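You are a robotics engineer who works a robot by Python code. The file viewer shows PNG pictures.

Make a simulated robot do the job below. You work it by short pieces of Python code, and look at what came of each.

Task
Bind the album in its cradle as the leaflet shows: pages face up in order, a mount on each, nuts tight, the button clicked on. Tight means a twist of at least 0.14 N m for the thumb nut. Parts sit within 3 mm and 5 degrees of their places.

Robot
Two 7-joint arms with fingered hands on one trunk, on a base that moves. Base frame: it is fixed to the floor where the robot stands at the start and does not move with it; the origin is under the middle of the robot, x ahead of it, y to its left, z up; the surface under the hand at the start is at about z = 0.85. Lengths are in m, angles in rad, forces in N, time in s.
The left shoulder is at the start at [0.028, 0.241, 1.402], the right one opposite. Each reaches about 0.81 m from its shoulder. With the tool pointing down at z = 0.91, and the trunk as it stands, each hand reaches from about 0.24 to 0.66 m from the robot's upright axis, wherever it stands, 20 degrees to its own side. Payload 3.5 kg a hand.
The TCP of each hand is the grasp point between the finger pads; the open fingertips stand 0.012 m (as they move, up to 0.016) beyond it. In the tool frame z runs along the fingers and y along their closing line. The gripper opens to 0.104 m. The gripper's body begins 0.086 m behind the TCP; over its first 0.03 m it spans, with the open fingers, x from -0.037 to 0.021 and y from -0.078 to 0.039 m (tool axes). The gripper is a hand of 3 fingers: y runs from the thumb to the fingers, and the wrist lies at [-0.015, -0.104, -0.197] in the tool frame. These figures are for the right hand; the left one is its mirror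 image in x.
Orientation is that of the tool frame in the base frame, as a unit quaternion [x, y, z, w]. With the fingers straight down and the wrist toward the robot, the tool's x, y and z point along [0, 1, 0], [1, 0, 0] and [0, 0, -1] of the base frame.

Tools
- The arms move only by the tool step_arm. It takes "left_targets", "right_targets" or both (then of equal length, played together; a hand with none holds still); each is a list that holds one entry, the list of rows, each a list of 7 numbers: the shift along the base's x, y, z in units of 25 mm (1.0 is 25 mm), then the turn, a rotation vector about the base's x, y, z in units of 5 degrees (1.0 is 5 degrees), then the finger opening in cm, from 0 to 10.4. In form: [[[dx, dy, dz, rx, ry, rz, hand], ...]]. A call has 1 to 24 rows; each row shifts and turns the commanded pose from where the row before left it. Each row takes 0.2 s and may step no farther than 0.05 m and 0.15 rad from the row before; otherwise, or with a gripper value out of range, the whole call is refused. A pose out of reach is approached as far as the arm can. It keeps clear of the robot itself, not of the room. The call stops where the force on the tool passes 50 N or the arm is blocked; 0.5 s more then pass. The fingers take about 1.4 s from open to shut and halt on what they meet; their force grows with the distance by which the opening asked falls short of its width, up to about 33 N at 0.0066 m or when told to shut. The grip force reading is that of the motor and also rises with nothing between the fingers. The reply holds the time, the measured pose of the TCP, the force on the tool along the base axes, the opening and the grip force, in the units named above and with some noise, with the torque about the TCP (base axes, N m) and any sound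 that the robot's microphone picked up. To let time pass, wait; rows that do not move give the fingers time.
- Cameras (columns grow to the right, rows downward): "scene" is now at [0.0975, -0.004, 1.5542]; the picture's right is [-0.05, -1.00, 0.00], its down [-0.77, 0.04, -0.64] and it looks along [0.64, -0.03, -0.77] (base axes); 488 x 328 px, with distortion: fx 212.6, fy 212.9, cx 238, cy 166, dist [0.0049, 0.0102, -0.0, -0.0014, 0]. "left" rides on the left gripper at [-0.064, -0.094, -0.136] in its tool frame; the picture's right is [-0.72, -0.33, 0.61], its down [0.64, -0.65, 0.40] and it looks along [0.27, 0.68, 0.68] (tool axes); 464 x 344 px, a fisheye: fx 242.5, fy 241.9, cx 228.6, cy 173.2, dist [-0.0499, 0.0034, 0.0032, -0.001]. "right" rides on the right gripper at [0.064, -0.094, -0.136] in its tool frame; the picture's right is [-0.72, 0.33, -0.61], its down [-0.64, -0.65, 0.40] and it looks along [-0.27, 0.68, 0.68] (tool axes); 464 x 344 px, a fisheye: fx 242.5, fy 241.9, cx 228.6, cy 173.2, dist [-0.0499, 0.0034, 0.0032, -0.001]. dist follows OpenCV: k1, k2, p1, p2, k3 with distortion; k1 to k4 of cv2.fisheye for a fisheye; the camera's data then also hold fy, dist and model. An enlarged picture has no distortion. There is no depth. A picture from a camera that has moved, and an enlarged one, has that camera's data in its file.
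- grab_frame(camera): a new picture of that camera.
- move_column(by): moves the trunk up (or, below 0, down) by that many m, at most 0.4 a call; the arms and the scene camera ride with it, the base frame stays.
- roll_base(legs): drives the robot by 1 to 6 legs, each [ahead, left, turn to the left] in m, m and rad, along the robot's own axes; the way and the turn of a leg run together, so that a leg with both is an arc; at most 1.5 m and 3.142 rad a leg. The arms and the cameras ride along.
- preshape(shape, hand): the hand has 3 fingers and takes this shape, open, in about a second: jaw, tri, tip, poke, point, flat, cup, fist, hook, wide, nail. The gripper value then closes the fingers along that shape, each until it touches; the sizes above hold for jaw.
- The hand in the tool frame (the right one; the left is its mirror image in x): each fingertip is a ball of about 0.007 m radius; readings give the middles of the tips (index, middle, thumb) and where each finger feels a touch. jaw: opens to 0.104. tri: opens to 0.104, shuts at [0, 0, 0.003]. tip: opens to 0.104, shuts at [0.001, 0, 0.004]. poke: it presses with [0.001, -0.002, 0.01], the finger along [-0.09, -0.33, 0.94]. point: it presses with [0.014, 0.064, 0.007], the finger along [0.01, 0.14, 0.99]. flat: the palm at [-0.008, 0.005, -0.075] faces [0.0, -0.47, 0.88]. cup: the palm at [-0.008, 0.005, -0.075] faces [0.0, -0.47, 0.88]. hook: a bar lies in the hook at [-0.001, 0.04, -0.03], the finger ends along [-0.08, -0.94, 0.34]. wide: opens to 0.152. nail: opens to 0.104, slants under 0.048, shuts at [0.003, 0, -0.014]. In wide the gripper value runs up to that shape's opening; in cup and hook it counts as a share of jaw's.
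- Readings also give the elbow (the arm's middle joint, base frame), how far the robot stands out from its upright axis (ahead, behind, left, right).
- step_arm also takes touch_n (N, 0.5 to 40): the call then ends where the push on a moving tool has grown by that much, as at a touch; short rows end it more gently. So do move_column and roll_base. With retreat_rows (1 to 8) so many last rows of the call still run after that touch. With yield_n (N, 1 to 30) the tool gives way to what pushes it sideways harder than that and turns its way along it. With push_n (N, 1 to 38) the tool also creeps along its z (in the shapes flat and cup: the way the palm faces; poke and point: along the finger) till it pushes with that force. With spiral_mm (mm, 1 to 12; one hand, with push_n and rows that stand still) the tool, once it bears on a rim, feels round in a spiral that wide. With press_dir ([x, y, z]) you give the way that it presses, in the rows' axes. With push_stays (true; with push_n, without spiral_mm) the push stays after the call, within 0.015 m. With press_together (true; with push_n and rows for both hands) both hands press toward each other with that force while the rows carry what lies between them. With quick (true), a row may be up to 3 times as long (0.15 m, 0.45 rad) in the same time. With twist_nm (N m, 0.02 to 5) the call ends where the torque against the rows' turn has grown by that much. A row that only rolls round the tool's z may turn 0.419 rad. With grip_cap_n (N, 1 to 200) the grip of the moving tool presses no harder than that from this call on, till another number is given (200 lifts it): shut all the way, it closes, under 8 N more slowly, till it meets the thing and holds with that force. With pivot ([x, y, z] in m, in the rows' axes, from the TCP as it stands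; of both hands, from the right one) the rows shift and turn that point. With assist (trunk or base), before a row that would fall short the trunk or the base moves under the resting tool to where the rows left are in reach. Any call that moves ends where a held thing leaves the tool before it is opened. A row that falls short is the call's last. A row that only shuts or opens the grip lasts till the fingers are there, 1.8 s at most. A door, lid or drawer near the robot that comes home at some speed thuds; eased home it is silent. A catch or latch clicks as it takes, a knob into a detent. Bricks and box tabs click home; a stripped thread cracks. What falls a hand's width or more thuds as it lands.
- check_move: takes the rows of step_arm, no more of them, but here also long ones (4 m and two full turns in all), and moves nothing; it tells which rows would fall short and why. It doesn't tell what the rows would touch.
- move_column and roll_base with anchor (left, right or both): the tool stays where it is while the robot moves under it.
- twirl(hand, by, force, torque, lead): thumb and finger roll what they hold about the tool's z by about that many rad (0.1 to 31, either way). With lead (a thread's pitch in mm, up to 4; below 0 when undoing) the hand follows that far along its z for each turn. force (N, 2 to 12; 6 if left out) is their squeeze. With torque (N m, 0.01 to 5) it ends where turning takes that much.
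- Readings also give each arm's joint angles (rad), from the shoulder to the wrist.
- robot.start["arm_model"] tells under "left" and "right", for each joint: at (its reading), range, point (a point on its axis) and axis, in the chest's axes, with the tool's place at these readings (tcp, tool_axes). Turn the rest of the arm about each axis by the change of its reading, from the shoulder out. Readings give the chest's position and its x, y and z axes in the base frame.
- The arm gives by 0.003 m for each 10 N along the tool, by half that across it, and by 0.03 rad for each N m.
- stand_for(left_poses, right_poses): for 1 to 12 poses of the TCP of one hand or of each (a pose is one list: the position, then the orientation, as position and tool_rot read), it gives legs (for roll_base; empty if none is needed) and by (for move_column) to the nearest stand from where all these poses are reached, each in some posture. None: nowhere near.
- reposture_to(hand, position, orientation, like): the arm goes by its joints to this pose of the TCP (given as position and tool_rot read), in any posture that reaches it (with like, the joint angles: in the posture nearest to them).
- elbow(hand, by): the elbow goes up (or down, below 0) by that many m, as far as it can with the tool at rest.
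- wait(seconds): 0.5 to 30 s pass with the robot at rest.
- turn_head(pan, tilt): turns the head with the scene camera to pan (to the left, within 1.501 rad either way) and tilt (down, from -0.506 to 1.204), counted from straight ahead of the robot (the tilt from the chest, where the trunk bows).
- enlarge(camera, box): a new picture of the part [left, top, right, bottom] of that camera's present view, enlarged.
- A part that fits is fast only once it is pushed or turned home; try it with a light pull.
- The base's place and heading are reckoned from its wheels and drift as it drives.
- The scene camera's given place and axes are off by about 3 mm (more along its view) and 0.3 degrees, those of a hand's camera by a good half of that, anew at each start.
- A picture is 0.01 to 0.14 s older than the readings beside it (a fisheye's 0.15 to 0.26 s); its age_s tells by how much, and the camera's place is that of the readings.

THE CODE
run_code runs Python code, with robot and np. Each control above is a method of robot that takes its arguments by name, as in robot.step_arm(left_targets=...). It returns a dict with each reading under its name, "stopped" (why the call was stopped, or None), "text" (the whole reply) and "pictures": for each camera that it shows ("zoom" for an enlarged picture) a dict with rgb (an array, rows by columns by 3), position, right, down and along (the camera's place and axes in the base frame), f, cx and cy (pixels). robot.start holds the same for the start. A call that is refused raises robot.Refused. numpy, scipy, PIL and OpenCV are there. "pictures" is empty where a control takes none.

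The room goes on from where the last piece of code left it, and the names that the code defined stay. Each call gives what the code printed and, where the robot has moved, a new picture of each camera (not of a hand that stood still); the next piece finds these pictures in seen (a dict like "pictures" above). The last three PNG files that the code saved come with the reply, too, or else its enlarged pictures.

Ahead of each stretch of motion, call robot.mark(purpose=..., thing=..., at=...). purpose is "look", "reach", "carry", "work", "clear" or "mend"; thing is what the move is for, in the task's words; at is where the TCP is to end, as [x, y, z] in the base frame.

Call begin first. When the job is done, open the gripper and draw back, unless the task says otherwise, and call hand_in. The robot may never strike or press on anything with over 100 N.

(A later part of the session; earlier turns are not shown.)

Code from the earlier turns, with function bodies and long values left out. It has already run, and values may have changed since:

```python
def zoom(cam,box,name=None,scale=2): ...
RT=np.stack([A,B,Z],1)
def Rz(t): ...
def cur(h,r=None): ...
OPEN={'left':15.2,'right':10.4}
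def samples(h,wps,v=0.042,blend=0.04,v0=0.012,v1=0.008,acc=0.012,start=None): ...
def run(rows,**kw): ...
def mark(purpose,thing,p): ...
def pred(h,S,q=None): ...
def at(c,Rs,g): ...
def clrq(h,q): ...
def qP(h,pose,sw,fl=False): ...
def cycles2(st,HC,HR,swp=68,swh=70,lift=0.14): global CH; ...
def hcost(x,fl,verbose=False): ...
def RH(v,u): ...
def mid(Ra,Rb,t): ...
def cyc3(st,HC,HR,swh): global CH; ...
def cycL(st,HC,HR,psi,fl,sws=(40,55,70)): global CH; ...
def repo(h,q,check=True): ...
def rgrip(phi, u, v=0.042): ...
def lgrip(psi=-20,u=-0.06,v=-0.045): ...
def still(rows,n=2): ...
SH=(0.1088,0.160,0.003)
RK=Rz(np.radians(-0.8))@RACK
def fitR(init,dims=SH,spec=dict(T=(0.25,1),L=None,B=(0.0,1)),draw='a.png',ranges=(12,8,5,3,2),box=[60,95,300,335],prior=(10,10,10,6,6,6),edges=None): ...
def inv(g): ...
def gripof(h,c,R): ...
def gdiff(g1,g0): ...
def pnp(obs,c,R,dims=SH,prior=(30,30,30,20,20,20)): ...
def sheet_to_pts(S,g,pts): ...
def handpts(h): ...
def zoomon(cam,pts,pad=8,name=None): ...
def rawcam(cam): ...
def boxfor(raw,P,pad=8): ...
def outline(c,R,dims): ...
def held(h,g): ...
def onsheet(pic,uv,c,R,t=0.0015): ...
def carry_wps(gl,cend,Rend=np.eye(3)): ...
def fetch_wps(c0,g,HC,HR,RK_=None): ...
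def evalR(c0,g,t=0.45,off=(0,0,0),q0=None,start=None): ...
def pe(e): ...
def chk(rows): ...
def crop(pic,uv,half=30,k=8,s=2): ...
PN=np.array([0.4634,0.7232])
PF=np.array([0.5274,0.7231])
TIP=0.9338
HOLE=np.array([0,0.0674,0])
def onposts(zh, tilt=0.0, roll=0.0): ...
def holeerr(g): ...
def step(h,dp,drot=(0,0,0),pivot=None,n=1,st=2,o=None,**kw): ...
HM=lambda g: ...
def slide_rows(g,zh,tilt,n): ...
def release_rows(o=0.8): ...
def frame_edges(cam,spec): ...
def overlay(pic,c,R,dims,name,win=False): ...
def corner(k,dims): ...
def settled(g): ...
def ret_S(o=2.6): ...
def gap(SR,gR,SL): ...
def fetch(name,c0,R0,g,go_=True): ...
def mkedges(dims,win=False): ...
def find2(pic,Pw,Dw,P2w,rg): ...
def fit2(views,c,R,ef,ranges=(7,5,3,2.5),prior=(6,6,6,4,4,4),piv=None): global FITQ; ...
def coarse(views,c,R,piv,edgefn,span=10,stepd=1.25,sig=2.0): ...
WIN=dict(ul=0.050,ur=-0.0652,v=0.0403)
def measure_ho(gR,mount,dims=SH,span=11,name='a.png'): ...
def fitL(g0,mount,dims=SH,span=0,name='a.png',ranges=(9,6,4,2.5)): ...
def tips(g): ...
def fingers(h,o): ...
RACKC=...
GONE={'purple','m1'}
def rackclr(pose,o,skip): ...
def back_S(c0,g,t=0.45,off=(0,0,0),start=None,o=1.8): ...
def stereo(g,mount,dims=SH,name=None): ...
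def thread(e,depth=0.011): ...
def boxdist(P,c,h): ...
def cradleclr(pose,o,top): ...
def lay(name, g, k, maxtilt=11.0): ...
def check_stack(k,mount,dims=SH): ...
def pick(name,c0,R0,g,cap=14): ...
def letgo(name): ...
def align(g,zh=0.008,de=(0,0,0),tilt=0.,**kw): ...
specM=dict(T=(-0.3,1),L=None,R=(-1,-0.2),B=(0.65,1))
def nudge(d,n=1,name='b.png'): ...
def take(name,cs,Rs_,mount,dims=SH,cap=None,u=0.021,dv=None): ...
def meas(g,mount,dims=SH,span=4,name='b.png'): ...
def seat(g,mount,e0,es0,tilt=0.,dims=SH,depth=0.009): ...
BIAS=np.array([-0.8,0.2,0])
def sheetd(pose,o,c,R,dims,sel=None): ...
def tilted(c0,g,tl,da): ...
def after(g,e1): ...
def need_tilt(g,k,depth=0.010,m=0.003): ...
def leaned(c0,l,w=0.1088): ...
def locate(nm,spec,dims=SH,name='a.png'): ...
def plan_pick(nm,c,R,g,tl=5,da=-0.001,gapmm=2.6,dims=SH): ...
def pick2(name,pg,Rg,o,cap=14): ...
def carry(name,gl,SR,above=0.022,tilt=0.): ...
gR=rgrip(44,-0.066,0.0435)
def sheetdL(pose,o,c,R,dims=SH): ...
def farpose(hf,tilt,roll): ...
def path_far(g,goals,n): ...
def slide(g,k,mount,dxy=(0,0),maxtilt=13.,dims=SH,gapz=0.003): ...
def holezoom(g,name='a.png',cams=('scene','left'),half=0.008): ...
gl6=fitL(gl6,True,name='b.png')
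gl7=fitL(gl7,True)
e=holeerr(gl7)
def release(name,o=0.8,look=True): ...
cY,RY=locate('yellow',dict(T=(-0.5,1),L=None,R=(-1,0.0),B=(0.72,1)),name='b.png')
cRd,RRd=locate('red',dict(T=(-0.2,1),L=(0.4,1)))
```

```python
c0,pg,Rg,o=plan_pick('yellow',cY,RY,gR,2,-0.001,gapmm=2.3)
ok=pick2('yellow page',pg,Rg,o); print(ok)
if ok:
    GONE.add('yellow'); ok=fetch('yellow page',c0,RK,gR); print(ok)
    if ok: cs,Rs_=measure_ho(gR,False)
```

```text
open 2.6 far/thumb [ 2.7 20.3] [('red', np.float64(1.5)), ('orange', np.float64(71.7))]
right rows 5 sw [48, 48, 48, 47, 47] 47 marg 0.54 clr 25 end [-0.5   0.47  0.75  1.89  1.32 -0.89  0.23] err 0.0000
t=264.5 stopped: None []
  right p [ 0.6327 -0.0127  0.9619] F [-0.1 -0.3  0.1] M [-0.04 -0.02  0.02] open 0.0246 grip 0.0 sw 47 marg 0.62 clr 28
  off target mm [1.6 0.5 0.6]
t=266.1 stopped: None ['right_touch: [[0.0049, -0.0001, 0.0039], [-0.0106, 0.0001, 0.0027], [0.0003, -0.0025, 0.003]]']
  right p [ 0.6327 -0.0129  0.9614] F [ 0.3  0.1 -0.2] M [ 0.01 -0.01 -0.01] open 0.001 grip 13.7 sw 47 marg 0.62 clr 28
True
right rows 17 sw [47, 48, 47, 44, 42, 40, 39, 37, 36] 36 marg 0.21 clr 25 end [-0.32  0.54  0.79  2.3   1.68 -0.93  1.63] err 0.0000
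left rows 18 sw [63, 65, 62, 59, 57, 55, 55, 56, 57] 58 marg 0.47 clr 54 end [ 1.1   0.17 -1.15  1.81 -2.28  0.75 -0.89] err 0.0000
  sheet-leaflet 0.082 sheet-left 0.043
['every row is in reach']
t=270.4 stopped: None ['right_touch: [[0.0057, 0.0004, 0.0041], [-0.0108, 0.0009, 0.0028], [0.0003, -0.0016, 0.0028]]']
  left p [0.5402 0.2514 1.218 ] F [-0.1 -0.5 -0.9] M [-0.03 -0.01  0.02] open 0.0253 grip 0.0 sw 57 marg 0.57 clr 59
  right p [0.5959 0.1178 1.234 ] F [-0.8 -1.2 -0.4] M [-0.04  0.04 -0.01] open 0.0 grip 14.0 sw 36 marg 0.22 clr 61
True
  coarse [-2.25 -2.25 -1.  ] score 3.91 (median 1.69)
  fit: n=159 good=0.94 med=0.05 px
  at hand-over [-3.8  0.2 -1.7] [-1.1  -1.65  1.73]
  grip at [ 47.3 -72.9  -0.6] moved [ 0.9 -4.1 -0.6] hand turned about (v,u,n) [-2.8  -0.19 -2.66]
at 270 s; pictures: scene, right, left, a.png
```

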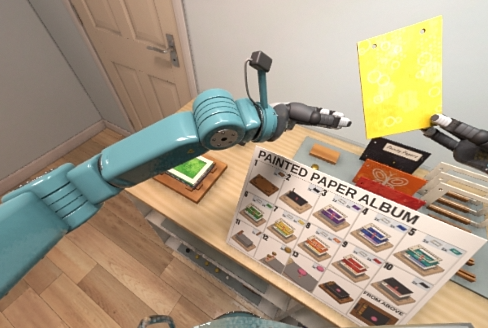

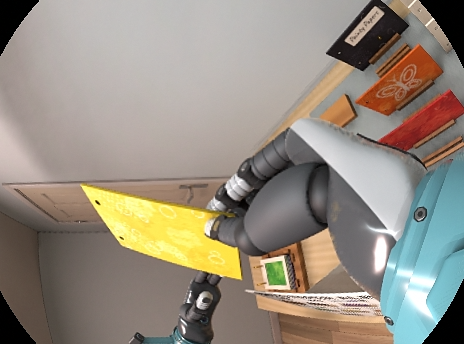

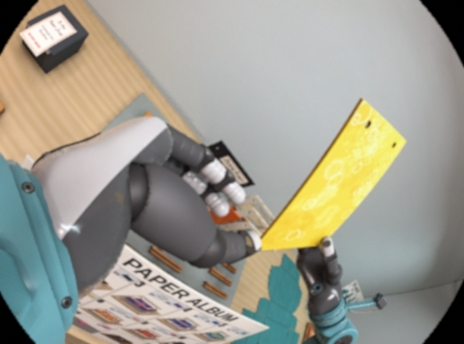

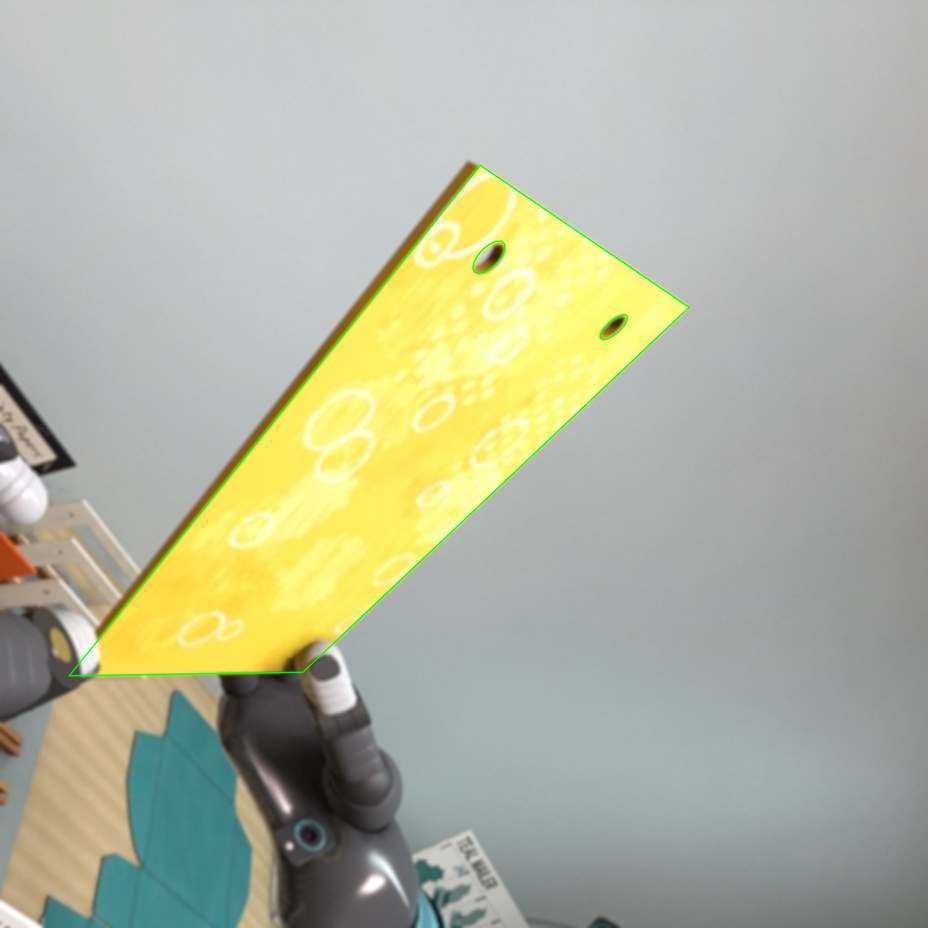

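```python
gl=take('yellow page',cs,Rs_,False,u=0.016,dv=0.015); letgo('yellow page'); gl1=fitL(gl,False,span=9,name=None); gl1=fitL(gl1,False); tips(gl1)
for phi in (18,25):
    g=rgrip(phi,-0.025,0.0468); e1=evalR(RACKC['m5'],g,0.45,(0,0,0)); print(phi,pe(e1),rackclr(at(RACKC['m5'],RK,g),1.8,'m5')); q,st=after(g,e1)
    for ph2,u2 in [(25,-0.03),(30,-0.03)]:
        g2=rgrip(ph2,u2,0.0435); print('    ',ph2,pe(evalR(RACKC['orange'],g2,0.45,(0,-0.04,0),q0=q,start=st)),rackclr(at(RACKC['orange'],RK,g2),1.8,'orange'))
```

```text
left rows 6 sw [57, 56, 55, 54, 54, 54] 54 marg 0.41 clr 56 end [ 1.05  0.01 -1.17  1.7  -2.38  0.72 -0.85] err 0.0000
t=272.1 stopped: None ['right_touch: [[0.0061, 0.0017, 0.0043], [-0.011, 0.0019, 0.0029], [0.0013, -0.0025, 0.0027]]']
  left p [0.5554 0.1979 1.2127] F [ 0.5 -0.1 -0.3] M [ 0.05 -0.01 -0.02] open 0.021 grip 0.0 sw 54 marg 0.41 clr 57
  off target mm (v,u,n) [-1.2 -0.8  0.5]
t=273.8 stopped: None ['left_touch: [[-0.0065, 0.002, 0.0033], [0.0107, 0.0021, 0.0028], [0.0001, -0.0017, 0.002]]', 'right_touch: [[0.0062, -0.0002, 0.0038], [-0.0114, 0.0008, 0.0033], [0.0009, -0.0015, 0.0021]]']
  left p [0.5556 0.1978 1.2128] F [ 0.8 -0.4  0.3] M [-0.01  0.02  0.03] open 0.0002 grip 13.8 sw 54 marg 0.41 clr 57
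t=275.8 stopped: None ['left_touch: [[-0.0068, 0.002, 0.003], [0.0091, 0.0008, 0.0031], [-0.0012, -0.0008, 0.0035]]']
  right p [0.5985 0.0895 1.2284] F [ 0.2 -0.5 -0.1] M [-0.05  0.01  0.03] open 0.0219 grip 0.0 sw 35 marg 0.27 clr 62
  coarse [ 0.     -1.2857  0.    ] score 4.62 (median 1.79)
  fit: n=158 good=0.97 med=0.11 px
  grip at [-44.1 -63.5   0.4] moved [-1.  -0.8  0.4] hand turned about (v,u,n) [0.95 1.67 0.76]
  fit: n=158 good=0.98 med=0.08 px
  grip at [-44.3 -63.6   0.6] moved [-0.2 -0.1  0.1] hand turned about (v,u,n) [0.08 0.07 0.03]
  tips in sheet axes (mm) [[-38.2, -59.2, -6.1], [-45.0, -74.2, -6.9], [-40.6, -62.8, 7.6]]
18 marg 0.30 clr 70 sheet 90 sw pick 65 ho 55 j2max 1.28 elbow>1.22 rows (17, 17) [('m6', np.float64(7.3)), ('m7', np.float64(44.5))]
     25 marg 0.40 clr 81 sheet 90 sw pick 85 ho 51 j2max 1.36 elbow>1.64 rows (13, 17) [('red', np.float64(39.3)), ('m5', np.float64(45.9))]
     30 marg 0.37 clr 81 sheet 90 sw pick 78 ho 48 j2max 1.26 elbow>1.61 rows (13, 17) [('red', np.float64(38.7)), ('m5', np.float64(41.5))]
25 marg 0.30 clr 70 sheet 90 sw pick 58 ho 49 j2max 1.22 elbow>1.11 rows (16, 17) [('m6', np.float64(6.5)), ('m7', np.float64(43.3))]
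     25 marg 0.40 clr 77 sheet 90 sw pick 80 ho 48 j2max 1.31 elbow>1.64 rows (14, 17) [('red', np.float64(39.3)), ('m5', np.float64(45.9))]
     30 marg 0.37 clr 77 sheet 90 sw pick 73 ho 45 j2max 1.23 elbow>1.61 rows (14, 17) [('red', np.float64(38.7)), ('m5', np.float64(41.5))]
at 276 s; pictures: scene, right, left, a.png
```

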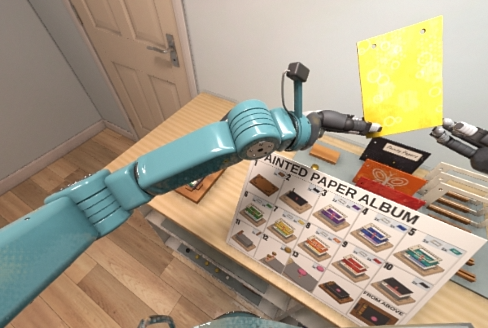

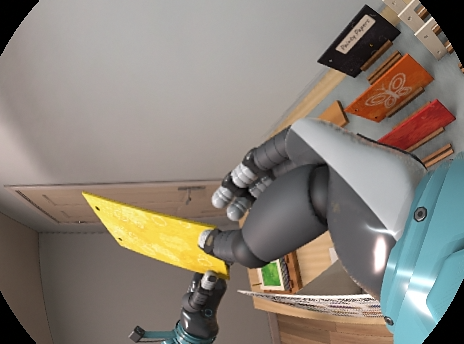

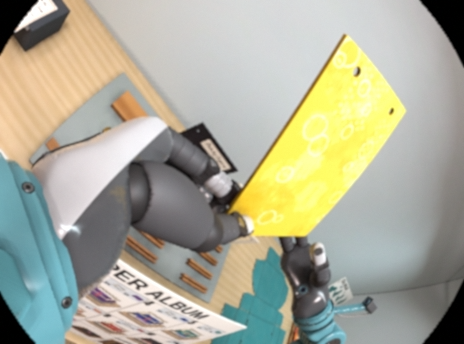

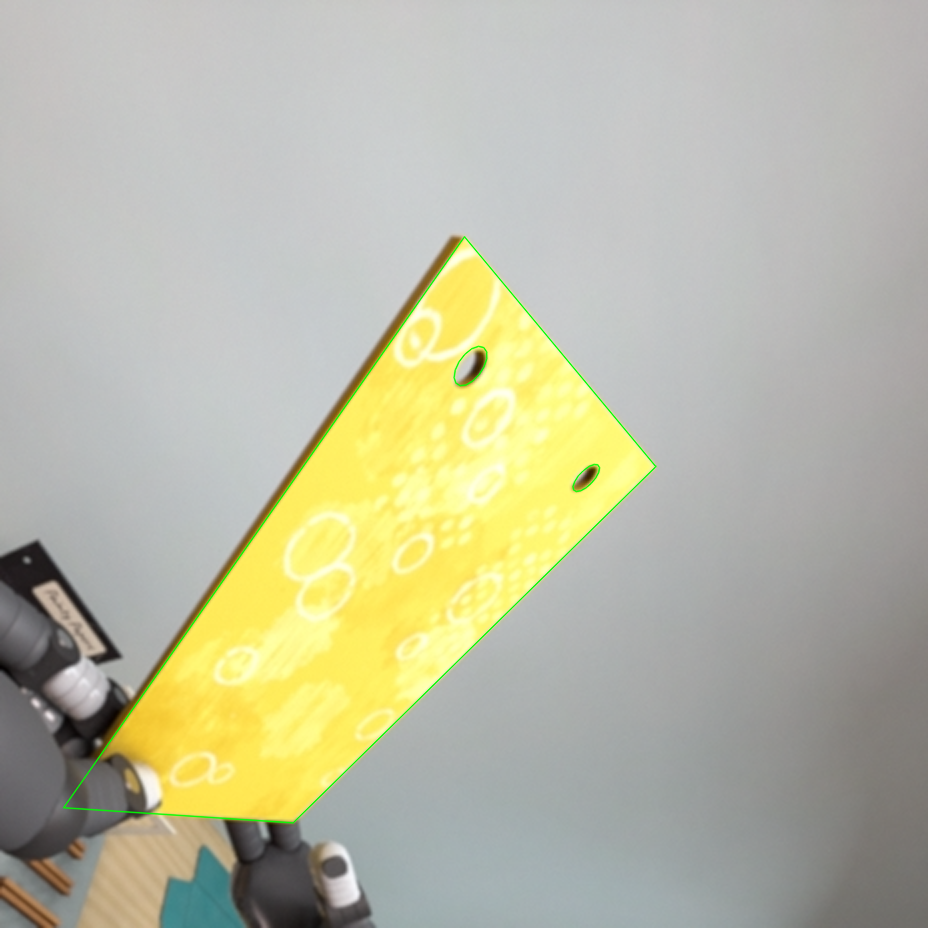

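```python
gR=rgrip(24,-0.025,0.0468); tl=need_tilt(gl1,8,0.016,0.002); print(tl,[need_tilt(gl1,k,0.0135,0.002) for k in range(8,15)])
carry('yellow page',gl1,back_S(RACKC['m5'],gR,0.45,(0,0,0),o=1.8),0.024,tl)
gl2,em,e,es=meas(gl1,False,span=9)
```

```text
6.5 [np.float64(5.5), np.float64(6.5), np.float64(8.0), np.float64(9.5), np.float64(11.0), np.float64(12.5), 14.0]
left rows 17 sw [53, 51, 49, 49, 50, 52, 55, 56, 56] 56 marg 0.44 clr 48 end [ 0.49  0.68 -0.69  1.64 -1.83  0.76 -0.55] err 0.0001
right rows 17 sw [36, 37, 40, 42, 44, 49, 54, 59, 60] 60 marg 0.30 clr 69 end [-0.28  1.06  0.64  1.21  1.44 -0.97  0.02] err 0.0001
['every row is in reach']
t=279.9 stopped: None ['left_touch: [[-0.006, 0.0021, 0.003], [0.011, 0.0015, 0.0027], [-0.0011, -0.0013, 0.0031]]']
  left p [0.4515 0.5923 0.9743] F [ 0.2 -0.9  0.4] M [-0.02  0.01 -0.02] open 0.0 grip 13.9 sw 58 marg 0.87 clr 183
  right p [ 0.7717 -0.1598  1.0045] F [-0.3  0.5  0.5] M [ 0.02 -0.04 -0.01] open 0.0205 grip 0.1 sw 60 marg 0.86 clr 167
  coarse [-6.4286  1.2857  0.    ] score 4.30 (median 1.95)
  fit: n=158 good=0.94 med=0.19 px
  grip at [-42.6 -63.5   1.7] moved [1.7 0.  1.1] hand turned about (v,u,n) [ 6.03 -0.34  0.93]
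  fit: n=159 good=0.91 med=0.16 px
  grip at [-42.6 -63.7   1.9] moved [-0.1 -0.1  0.2] hand turned about (v,u,n) [-0.02  0.1   0.05]
holes minus tips (mm): near [ 0.4 -3.4 10.9] far [ 0.4 -4.2 10.9] tilt [-12.23   0.12  -0.76]
  fit: n=159 good=0.81 med=0.32 px
stereo (mm): near [-1.  -3.2 14. ] far [-0.5 -3.4 13.4]
at 280 s; pictures: scene, right, left, b.png
```

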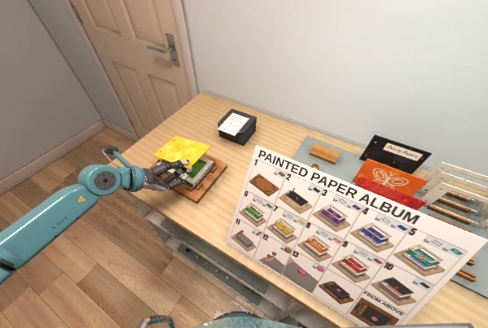

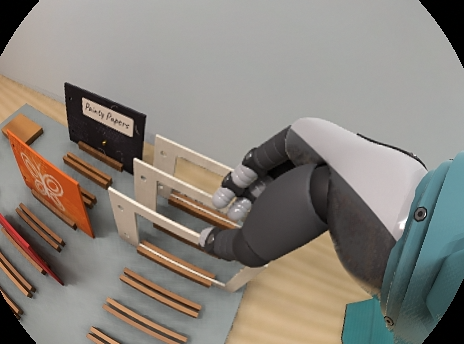

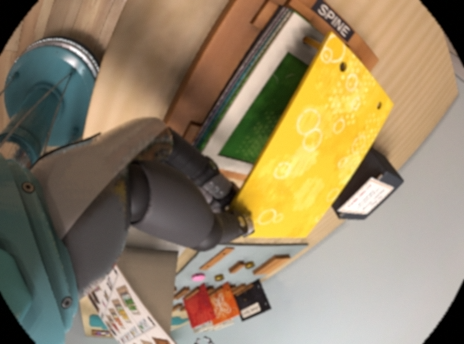

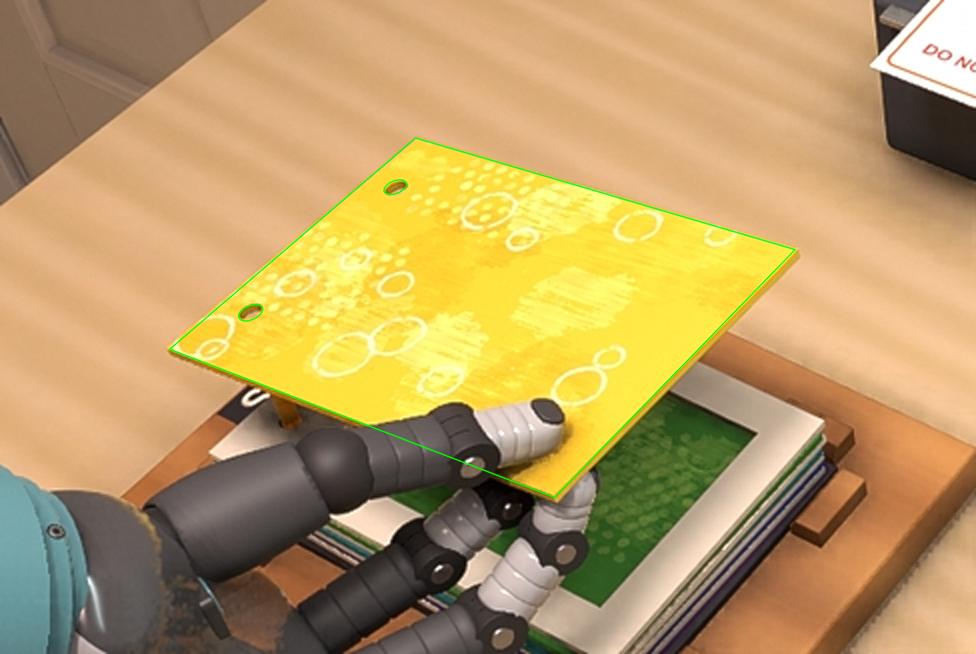

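```python
de=((es-e)/2).mean(0)-BIAS; de[2]=0
align(gl2,0.006,de,8.5); gl3,em,e,es=meas(gl2,False)
```

```text
t=281.3 stopped: None ['left_touch: [[-0.0061, 0.0014, 0.004], [0.0096, 0.0016, 0.0026], [0.0002, -0.0025, 0.0035]]']
  left p [0.4525 0.5935 0.9604] F [-0.   0.1  0. ] M [-0.01  0.03 -0.03] open 0.0 grip 13.8 sw 58 marg 0.87 clr 183
  coarse [ 1.1429 -0.5714 -0.    ] score 4.61 (median 2.54)
  fit: n=158 good=0.88 med=0.14 px
  grip at [-42.8 -63.5   1.3] moved [-0.2  0.2 -0.6] hand turned about (v,u,n) [-0.96  0.38 -0.49]
  fit: n=160 good=0.91 med=0.13 px
  grip at [-42.6 -63.3   1.1] moved [ 0.2  0.2 -0.2] hand turned about (v,u,n) [-0.06 -0.15 -0.07]
holes minus tips (mm): near [-1.2 -0.2  8. ] far [-1.2  0.4  8.5] tilt [-7.74 -0.45  0.41]
  fit: n=159 good=0.72 med=0.30 px
stereo (mm): near [-2.2 -0.1 10.4] far [-1.5  1.1 10.3]
at 281 s; pictures: scene, left, b.png
```

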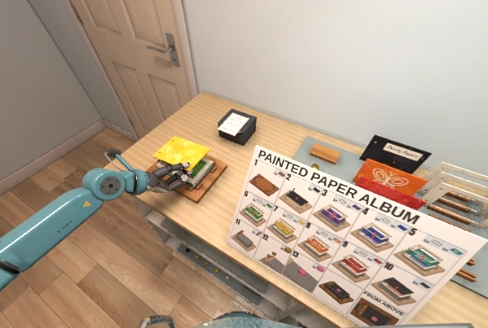

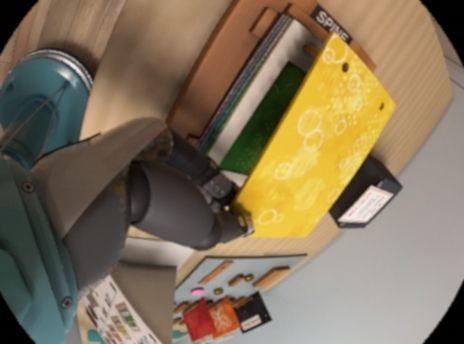

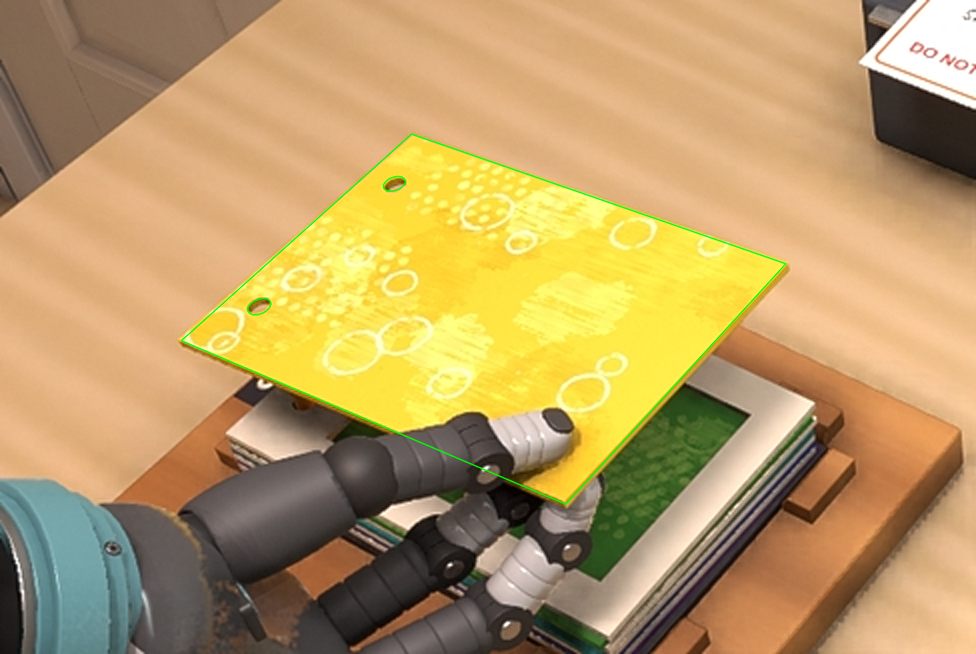

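```python
def thread(e,depth=0.017):
    em=e.mean(0)*1e-3; yaw=-np.degrees((e[1][1]-e[0][1])/64.)*0.7; p,R=cur('left')
    piv=np.r_[(PN+PF)/2,TIP]+em; dR=Rz(np.radians(yaw)); p1=piv+dR@(p-piv)-[em[0],em[1],0]; o=OPEN['left']
    dz=em[2]+depth; n=max(2,int(np.ceil(dz/0.0045)))
    rows=[[*map(float,RT@(p1-p)/0.025),0,0,float(yaw/5),o]]+[[0,0,float(-dz/n/0.025),0,0,0,o]]*n
    return run({'left':still(rows,2)},touch_n=3)
def look(g,mount,dims=SH,span=7):
    g=fitL(g,mount,dims,span=span,name=None); g=fitL(g,mount,dims,name=None); e=holeerr(g); holezoom(g,'b.png'); return g,e
thread(em-BIAS-[0,0,1],0.017); gl4,e=look(gl3,False)
```

```text
t=283.2 stopped: None ['left_touch: [[-0.0061, 0.0011, 0.0047], [0.0108, 0.0015, 0.0031], [0.0008, -0.002, 0.0031]]']
  left p [0.4517 0.5929 0.9359] F [0.3 0.2 0. ] M [0.03 0.01 0.01] open 0.0 grip 14.3 sw 58 marg 0.96 clr 182
  coarse [2. 0. 1.] score 4.56 (median 2.24)
  fit: n=158 good=0.86 med=0.16 px
  grip at [-41.5 -64.2   2.9] moved [ 1.1 -0.9  1.8] hand turned about (v,u,n) [-2.06  0.85  0.2 ]
  fit: n=159 good=0.91 med=0.12 px
  grip at [-41.6 -64.4   3.2] moved [-0.1 -0.1  0.3] hand turned about (v,u,n) [0.03 0.16 0.1 ]
holes minus tips (mm): near [ -1.5   0.4 -14.2] far [ -1.5   0.4 -12.7] tilt [-5.83 -1.34 -0.17]
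at 283 s; pictures: scene, left, b.png
```

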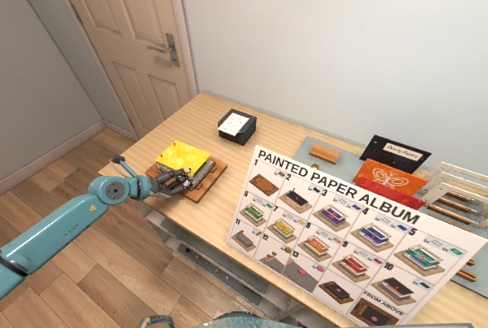

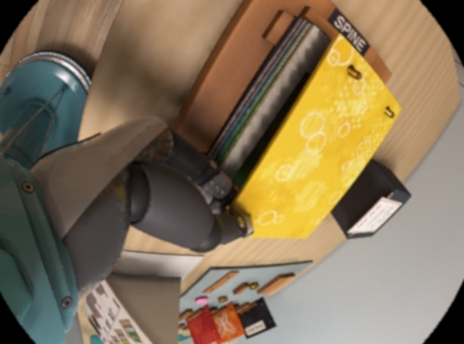

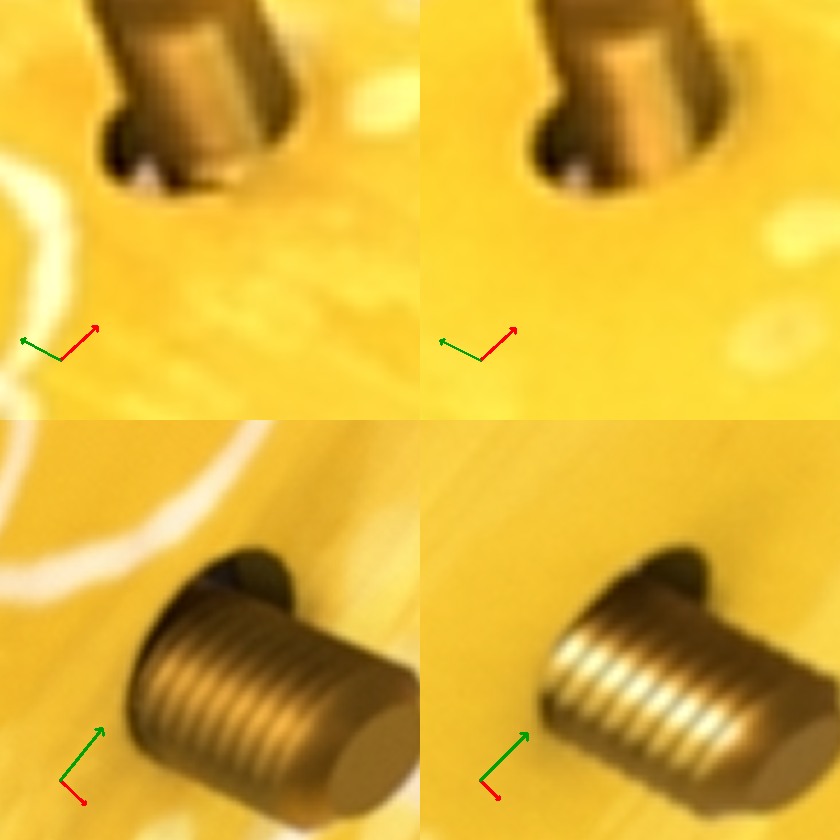

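```python
gl4b=(gl4[0]-[0,0,0.002],gl3[1])
c_,R_=held('left',gl4b); print(np.round((c_+R_@HOLE-np.r_[(PN+PF)/2,TIP])*1000,1))
gl5,hh=slide(gl4b,8,False,(0.3,-0.6),gapz=0.001); holezoom(gl5,'b.png')
```

```text
[ -2.2   0.1 -16.9]
  slide: holes to 0.9064 (stack 0.9000) tilt 13.0
t=284.4 stopped: None ['left_touch: [[-0.0057, 0.0024, 0.0037], [0.0104, 0.0003, 0.003], [0.0008, -0.0025, 0.0026]]']
  left p [0.4521 0.5944 0.937 ] F [-0.1 -1.2  0.7] M [-0.02  0.01 -0.01] open 0.0 grip 14.4 sw 57 marg 1.00 clr 184
  coarse [ 1.2857 -1.2857  0.    ] score 4.63 (median 2.18)
  fit: n=159 good=0.93 med=0.14 px
  grip at [-41.8 -64.5   1.3] moved [-0.2 -0.1  0.1] hand turned about (v,u,n) [-1.64  1.07 -0.18]
  fit: n=160 good=0.93 med=0.17 px
  grip at [-41.9 -64.6   1.4] moved [-0.1 -0.1  0.1] hand turned about (v,u,n) [0.03 0.07 0.02]
holes minus tips (mm): near [ -0.7   0.4 -23.3] far [ -0.7   0.4 -22.1] tilt [-11.04  -1.03  -0.2 ]
  holes over the stack (mm) [ 9.  10.2]
at 284 s; pictures: scene, left, a.png, b.png
```

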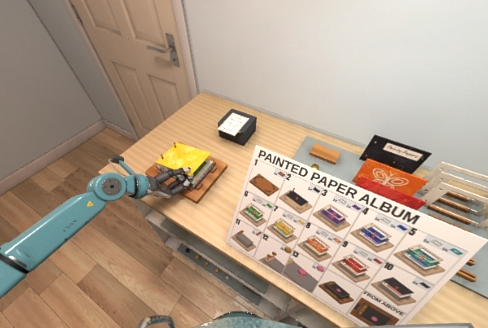

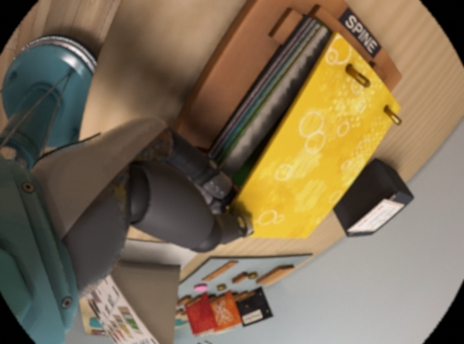

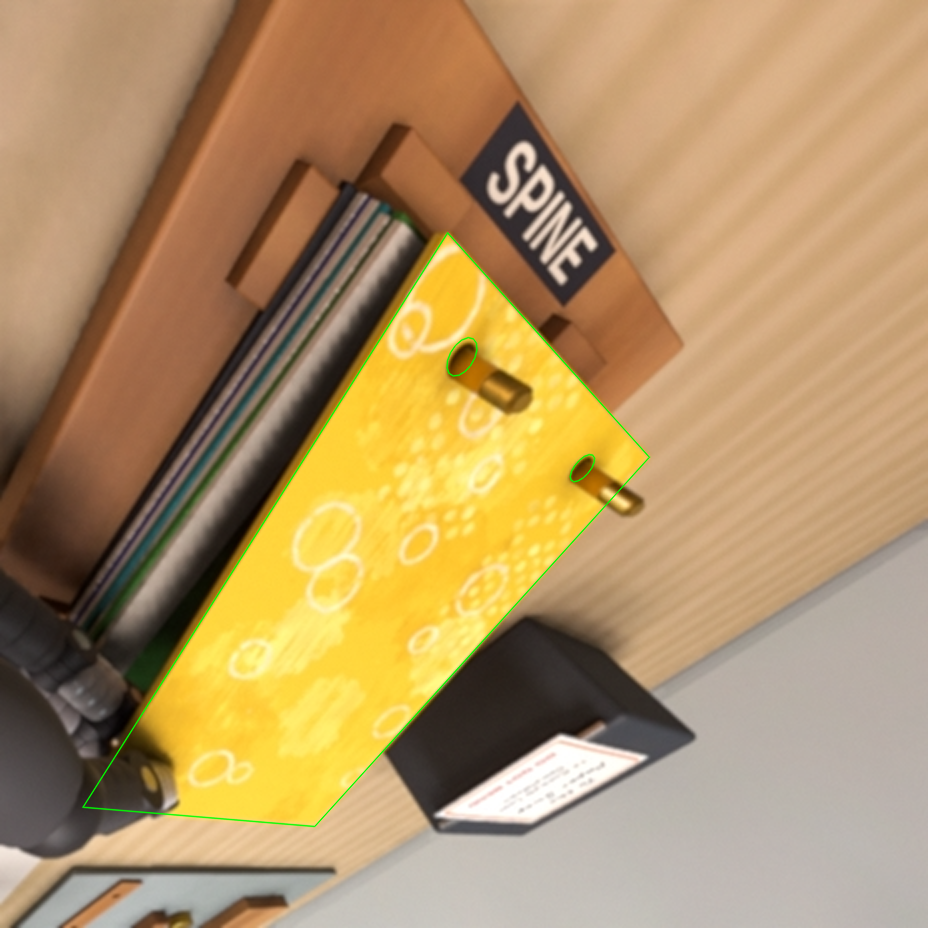

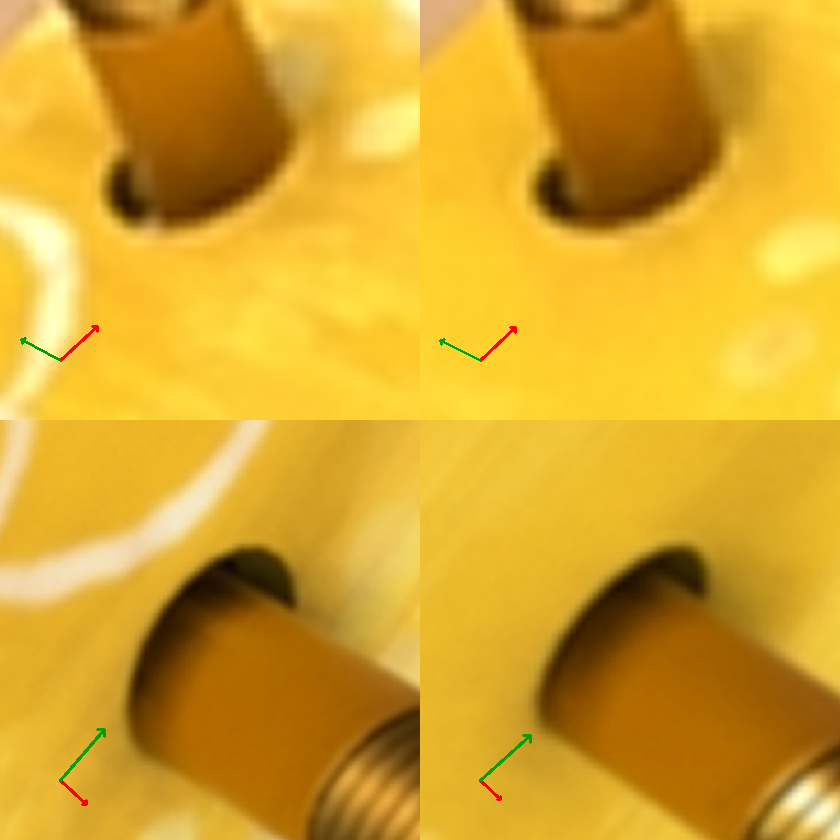

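```python
release('yellow page'); check_stack(8,False); c,R=locate('m5',specM,name='b.png')
```

```text
t=285.6 stopped: None []
  left p [0.4522 0.5945 0.9371] F [ 0.2 -0.  -1.2] M [-0.01  0.01 -0.01] open 0.0057 grip 0.1 sw 57 marg 1.01 clr 185
t=286.7 stopped: None []
  left p [0.4251 0.5637 0.9372] F [-0.5  1.  -0.3] M [-0.02 -0.01 -0.01] open 0.006 grip 0.1 sw 59 marg 0.83 clr 154
  fit: n=157 good=0.96 med=0.15 px
  on the stack: off [-1.2 -1.3  0.7] [ 0.02 -1.23 -0.14]
[np.float64(0.91), np.float64(0.92), np.float64(0.91), np.float64(0.52), np.float64(0.41)]
m5 [ 0.7706 -0.1366  0.9148] moved [-2.6 -2.2  1.3] [-0.25  0.38 -0.09]
at 287 s; pictures: scene, left, a.png, c.png, b.png
```

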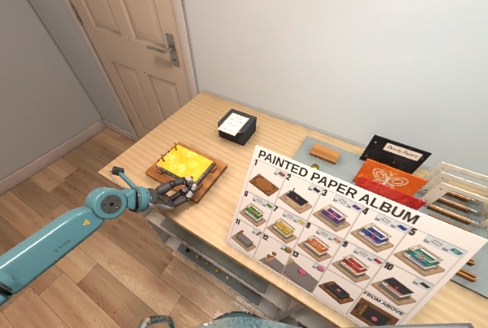

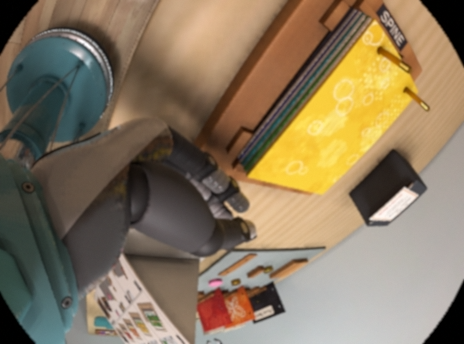

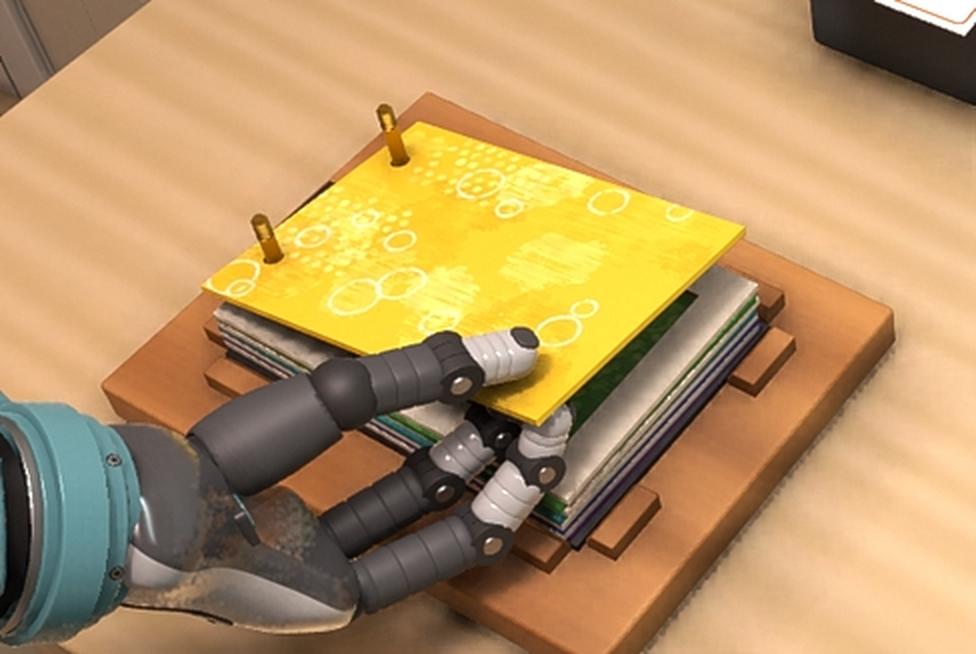

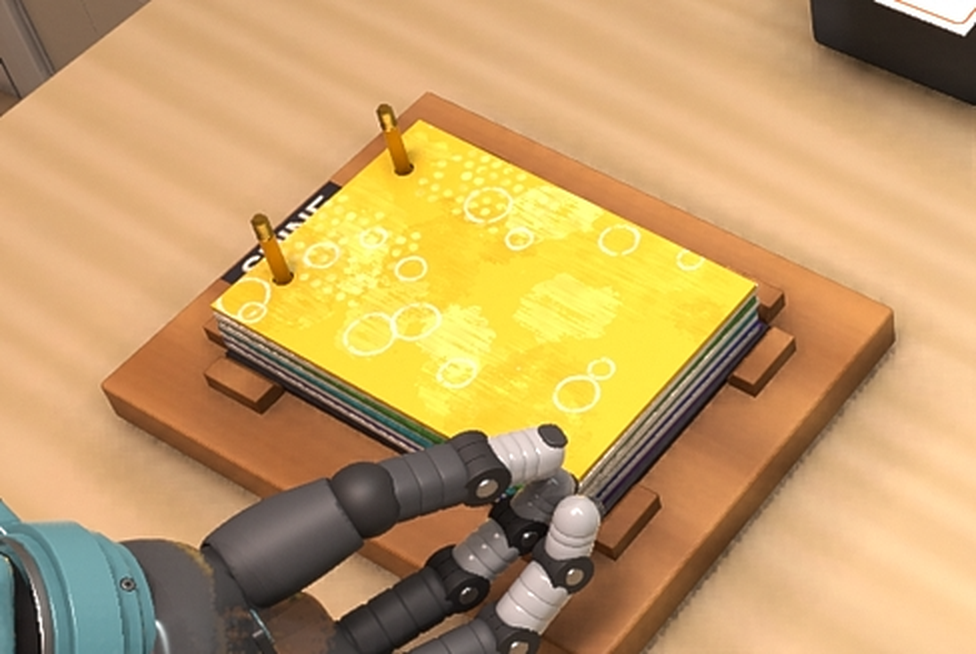

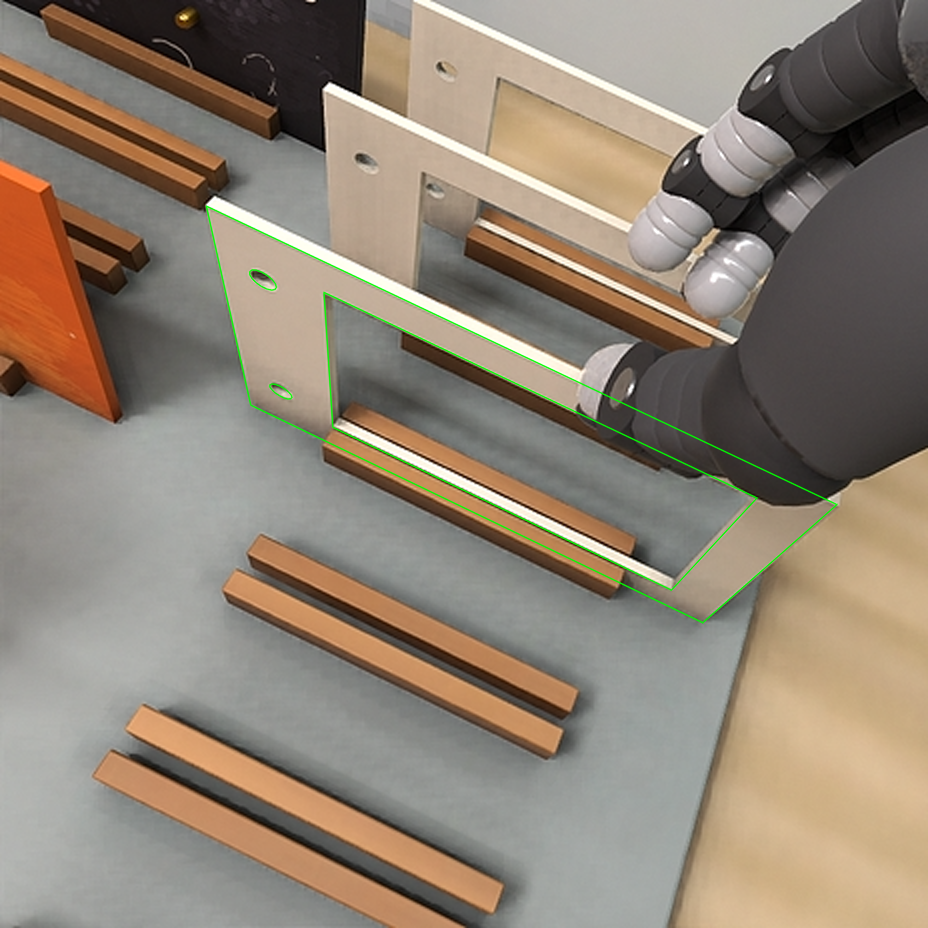

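```python
c0,pg,Rg,o=plan_pick('m5',c,R,gR,3,-0.001,gapmm=3.5)
ok=pick2('mount',pg,Rg,o); print(ok)
if ok:
    GONE.add('m5'); ok=fetch('mount',c0,RK,gR); print(ok)
    if ok: cs,Rs_=measure_ho(gR,True)
print(WIN)
```

```text
open 1.8 far/thumb [4.4 8.4] [('m6', np.float64(11.8)), ('m7', np.float64(49.6))]
right rows 5 sw [59, 59, 58, 58, 58] 58 marg 0.85 clr 157 end [-0.26  0.97  0.61  1.19  1.44 -0.88 -0.09] err 0.0001
t=288.0 stopped: None []
  right p [ 0.7684 -0.1641  0.9663] F [0.4 0.3 0.6] M [0.   0.04 0.03] open 0.0205 grip 0.0 sw 57 marg 0.90 clr 158
  off target mm [-0.4 -0.7  1. ]
t=289.7 stopped: None ['right_touch: [[0.0042, -0.0004, 0.0028], [-0.0107, -0.0002, 0.0034], [0.0008, -0.0035, 0.0026]]']
  right p [ 0.7684 -0.1643  0.9663] F [0.5 0.3 0. ] M [-0.02 -0.04  0.  ] open 0.0011 grip 14.1 sw 57 marg 0.90 clr 158
True
right rows 17 sw [57, 58, 55, 50, 47, 47, 48, 50, 51] 51 marg 0.36 clr 127 end [-0.32  0.99  0.79  2.16  1.83 -0.98  1.59] err 0.0000
left rows 17 sw [60, 60, 58, 55, 53, 52, 52, 53, 54] 54 marg 0.47 clr 54 end [ 1.05  0.16 -1.1   1.82 -2.28  0.78 -0.93] err 0.0000
  sheet-leaflet 0.090 sheet-left 0.043
['every row is in reach']
t=293.7 stopped: None ['right_touch: [[0.0048, 0.0, 0.0034], [-0.0103, -0.0001, 0.0028], [0.0, -0.0027, 0.003]]']
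  left p [0.5395 0.248  1.2182] F [ 0.4  0.4 -0.5] M [0.01 0.04 0.  ] open 0.0257 grip 0.1 sw 54 marg 0.55 clr 61
  right p [0.6148 0.1351 1.2708] F [ 0.5 -0.3 -1.5] M [-0.03 -0.05  0.  ] open 0.0 grip 14.1 sw 51 marg 0.37 clr 128
True
  coarse [-3.5  1.5 -1. ] score 3.66 (median 1.74)
  fit: n=238 good=0.78 med=0.12 px
  at hand-over [-2.8  2.1  1.5] [-3.11  0.54  2.58]
  grip at [ 52.2 -31.1  -2.7] moved [ 1.7 -4.4 -2.7] hand turned about (v,u,n) [-0.06 -3.18 -3.3 ]
{'ul': 0.05, 'ur': -0.0652, 'v': 0.0403}
at 294 s; pictures: scene, right, left, a.png
```

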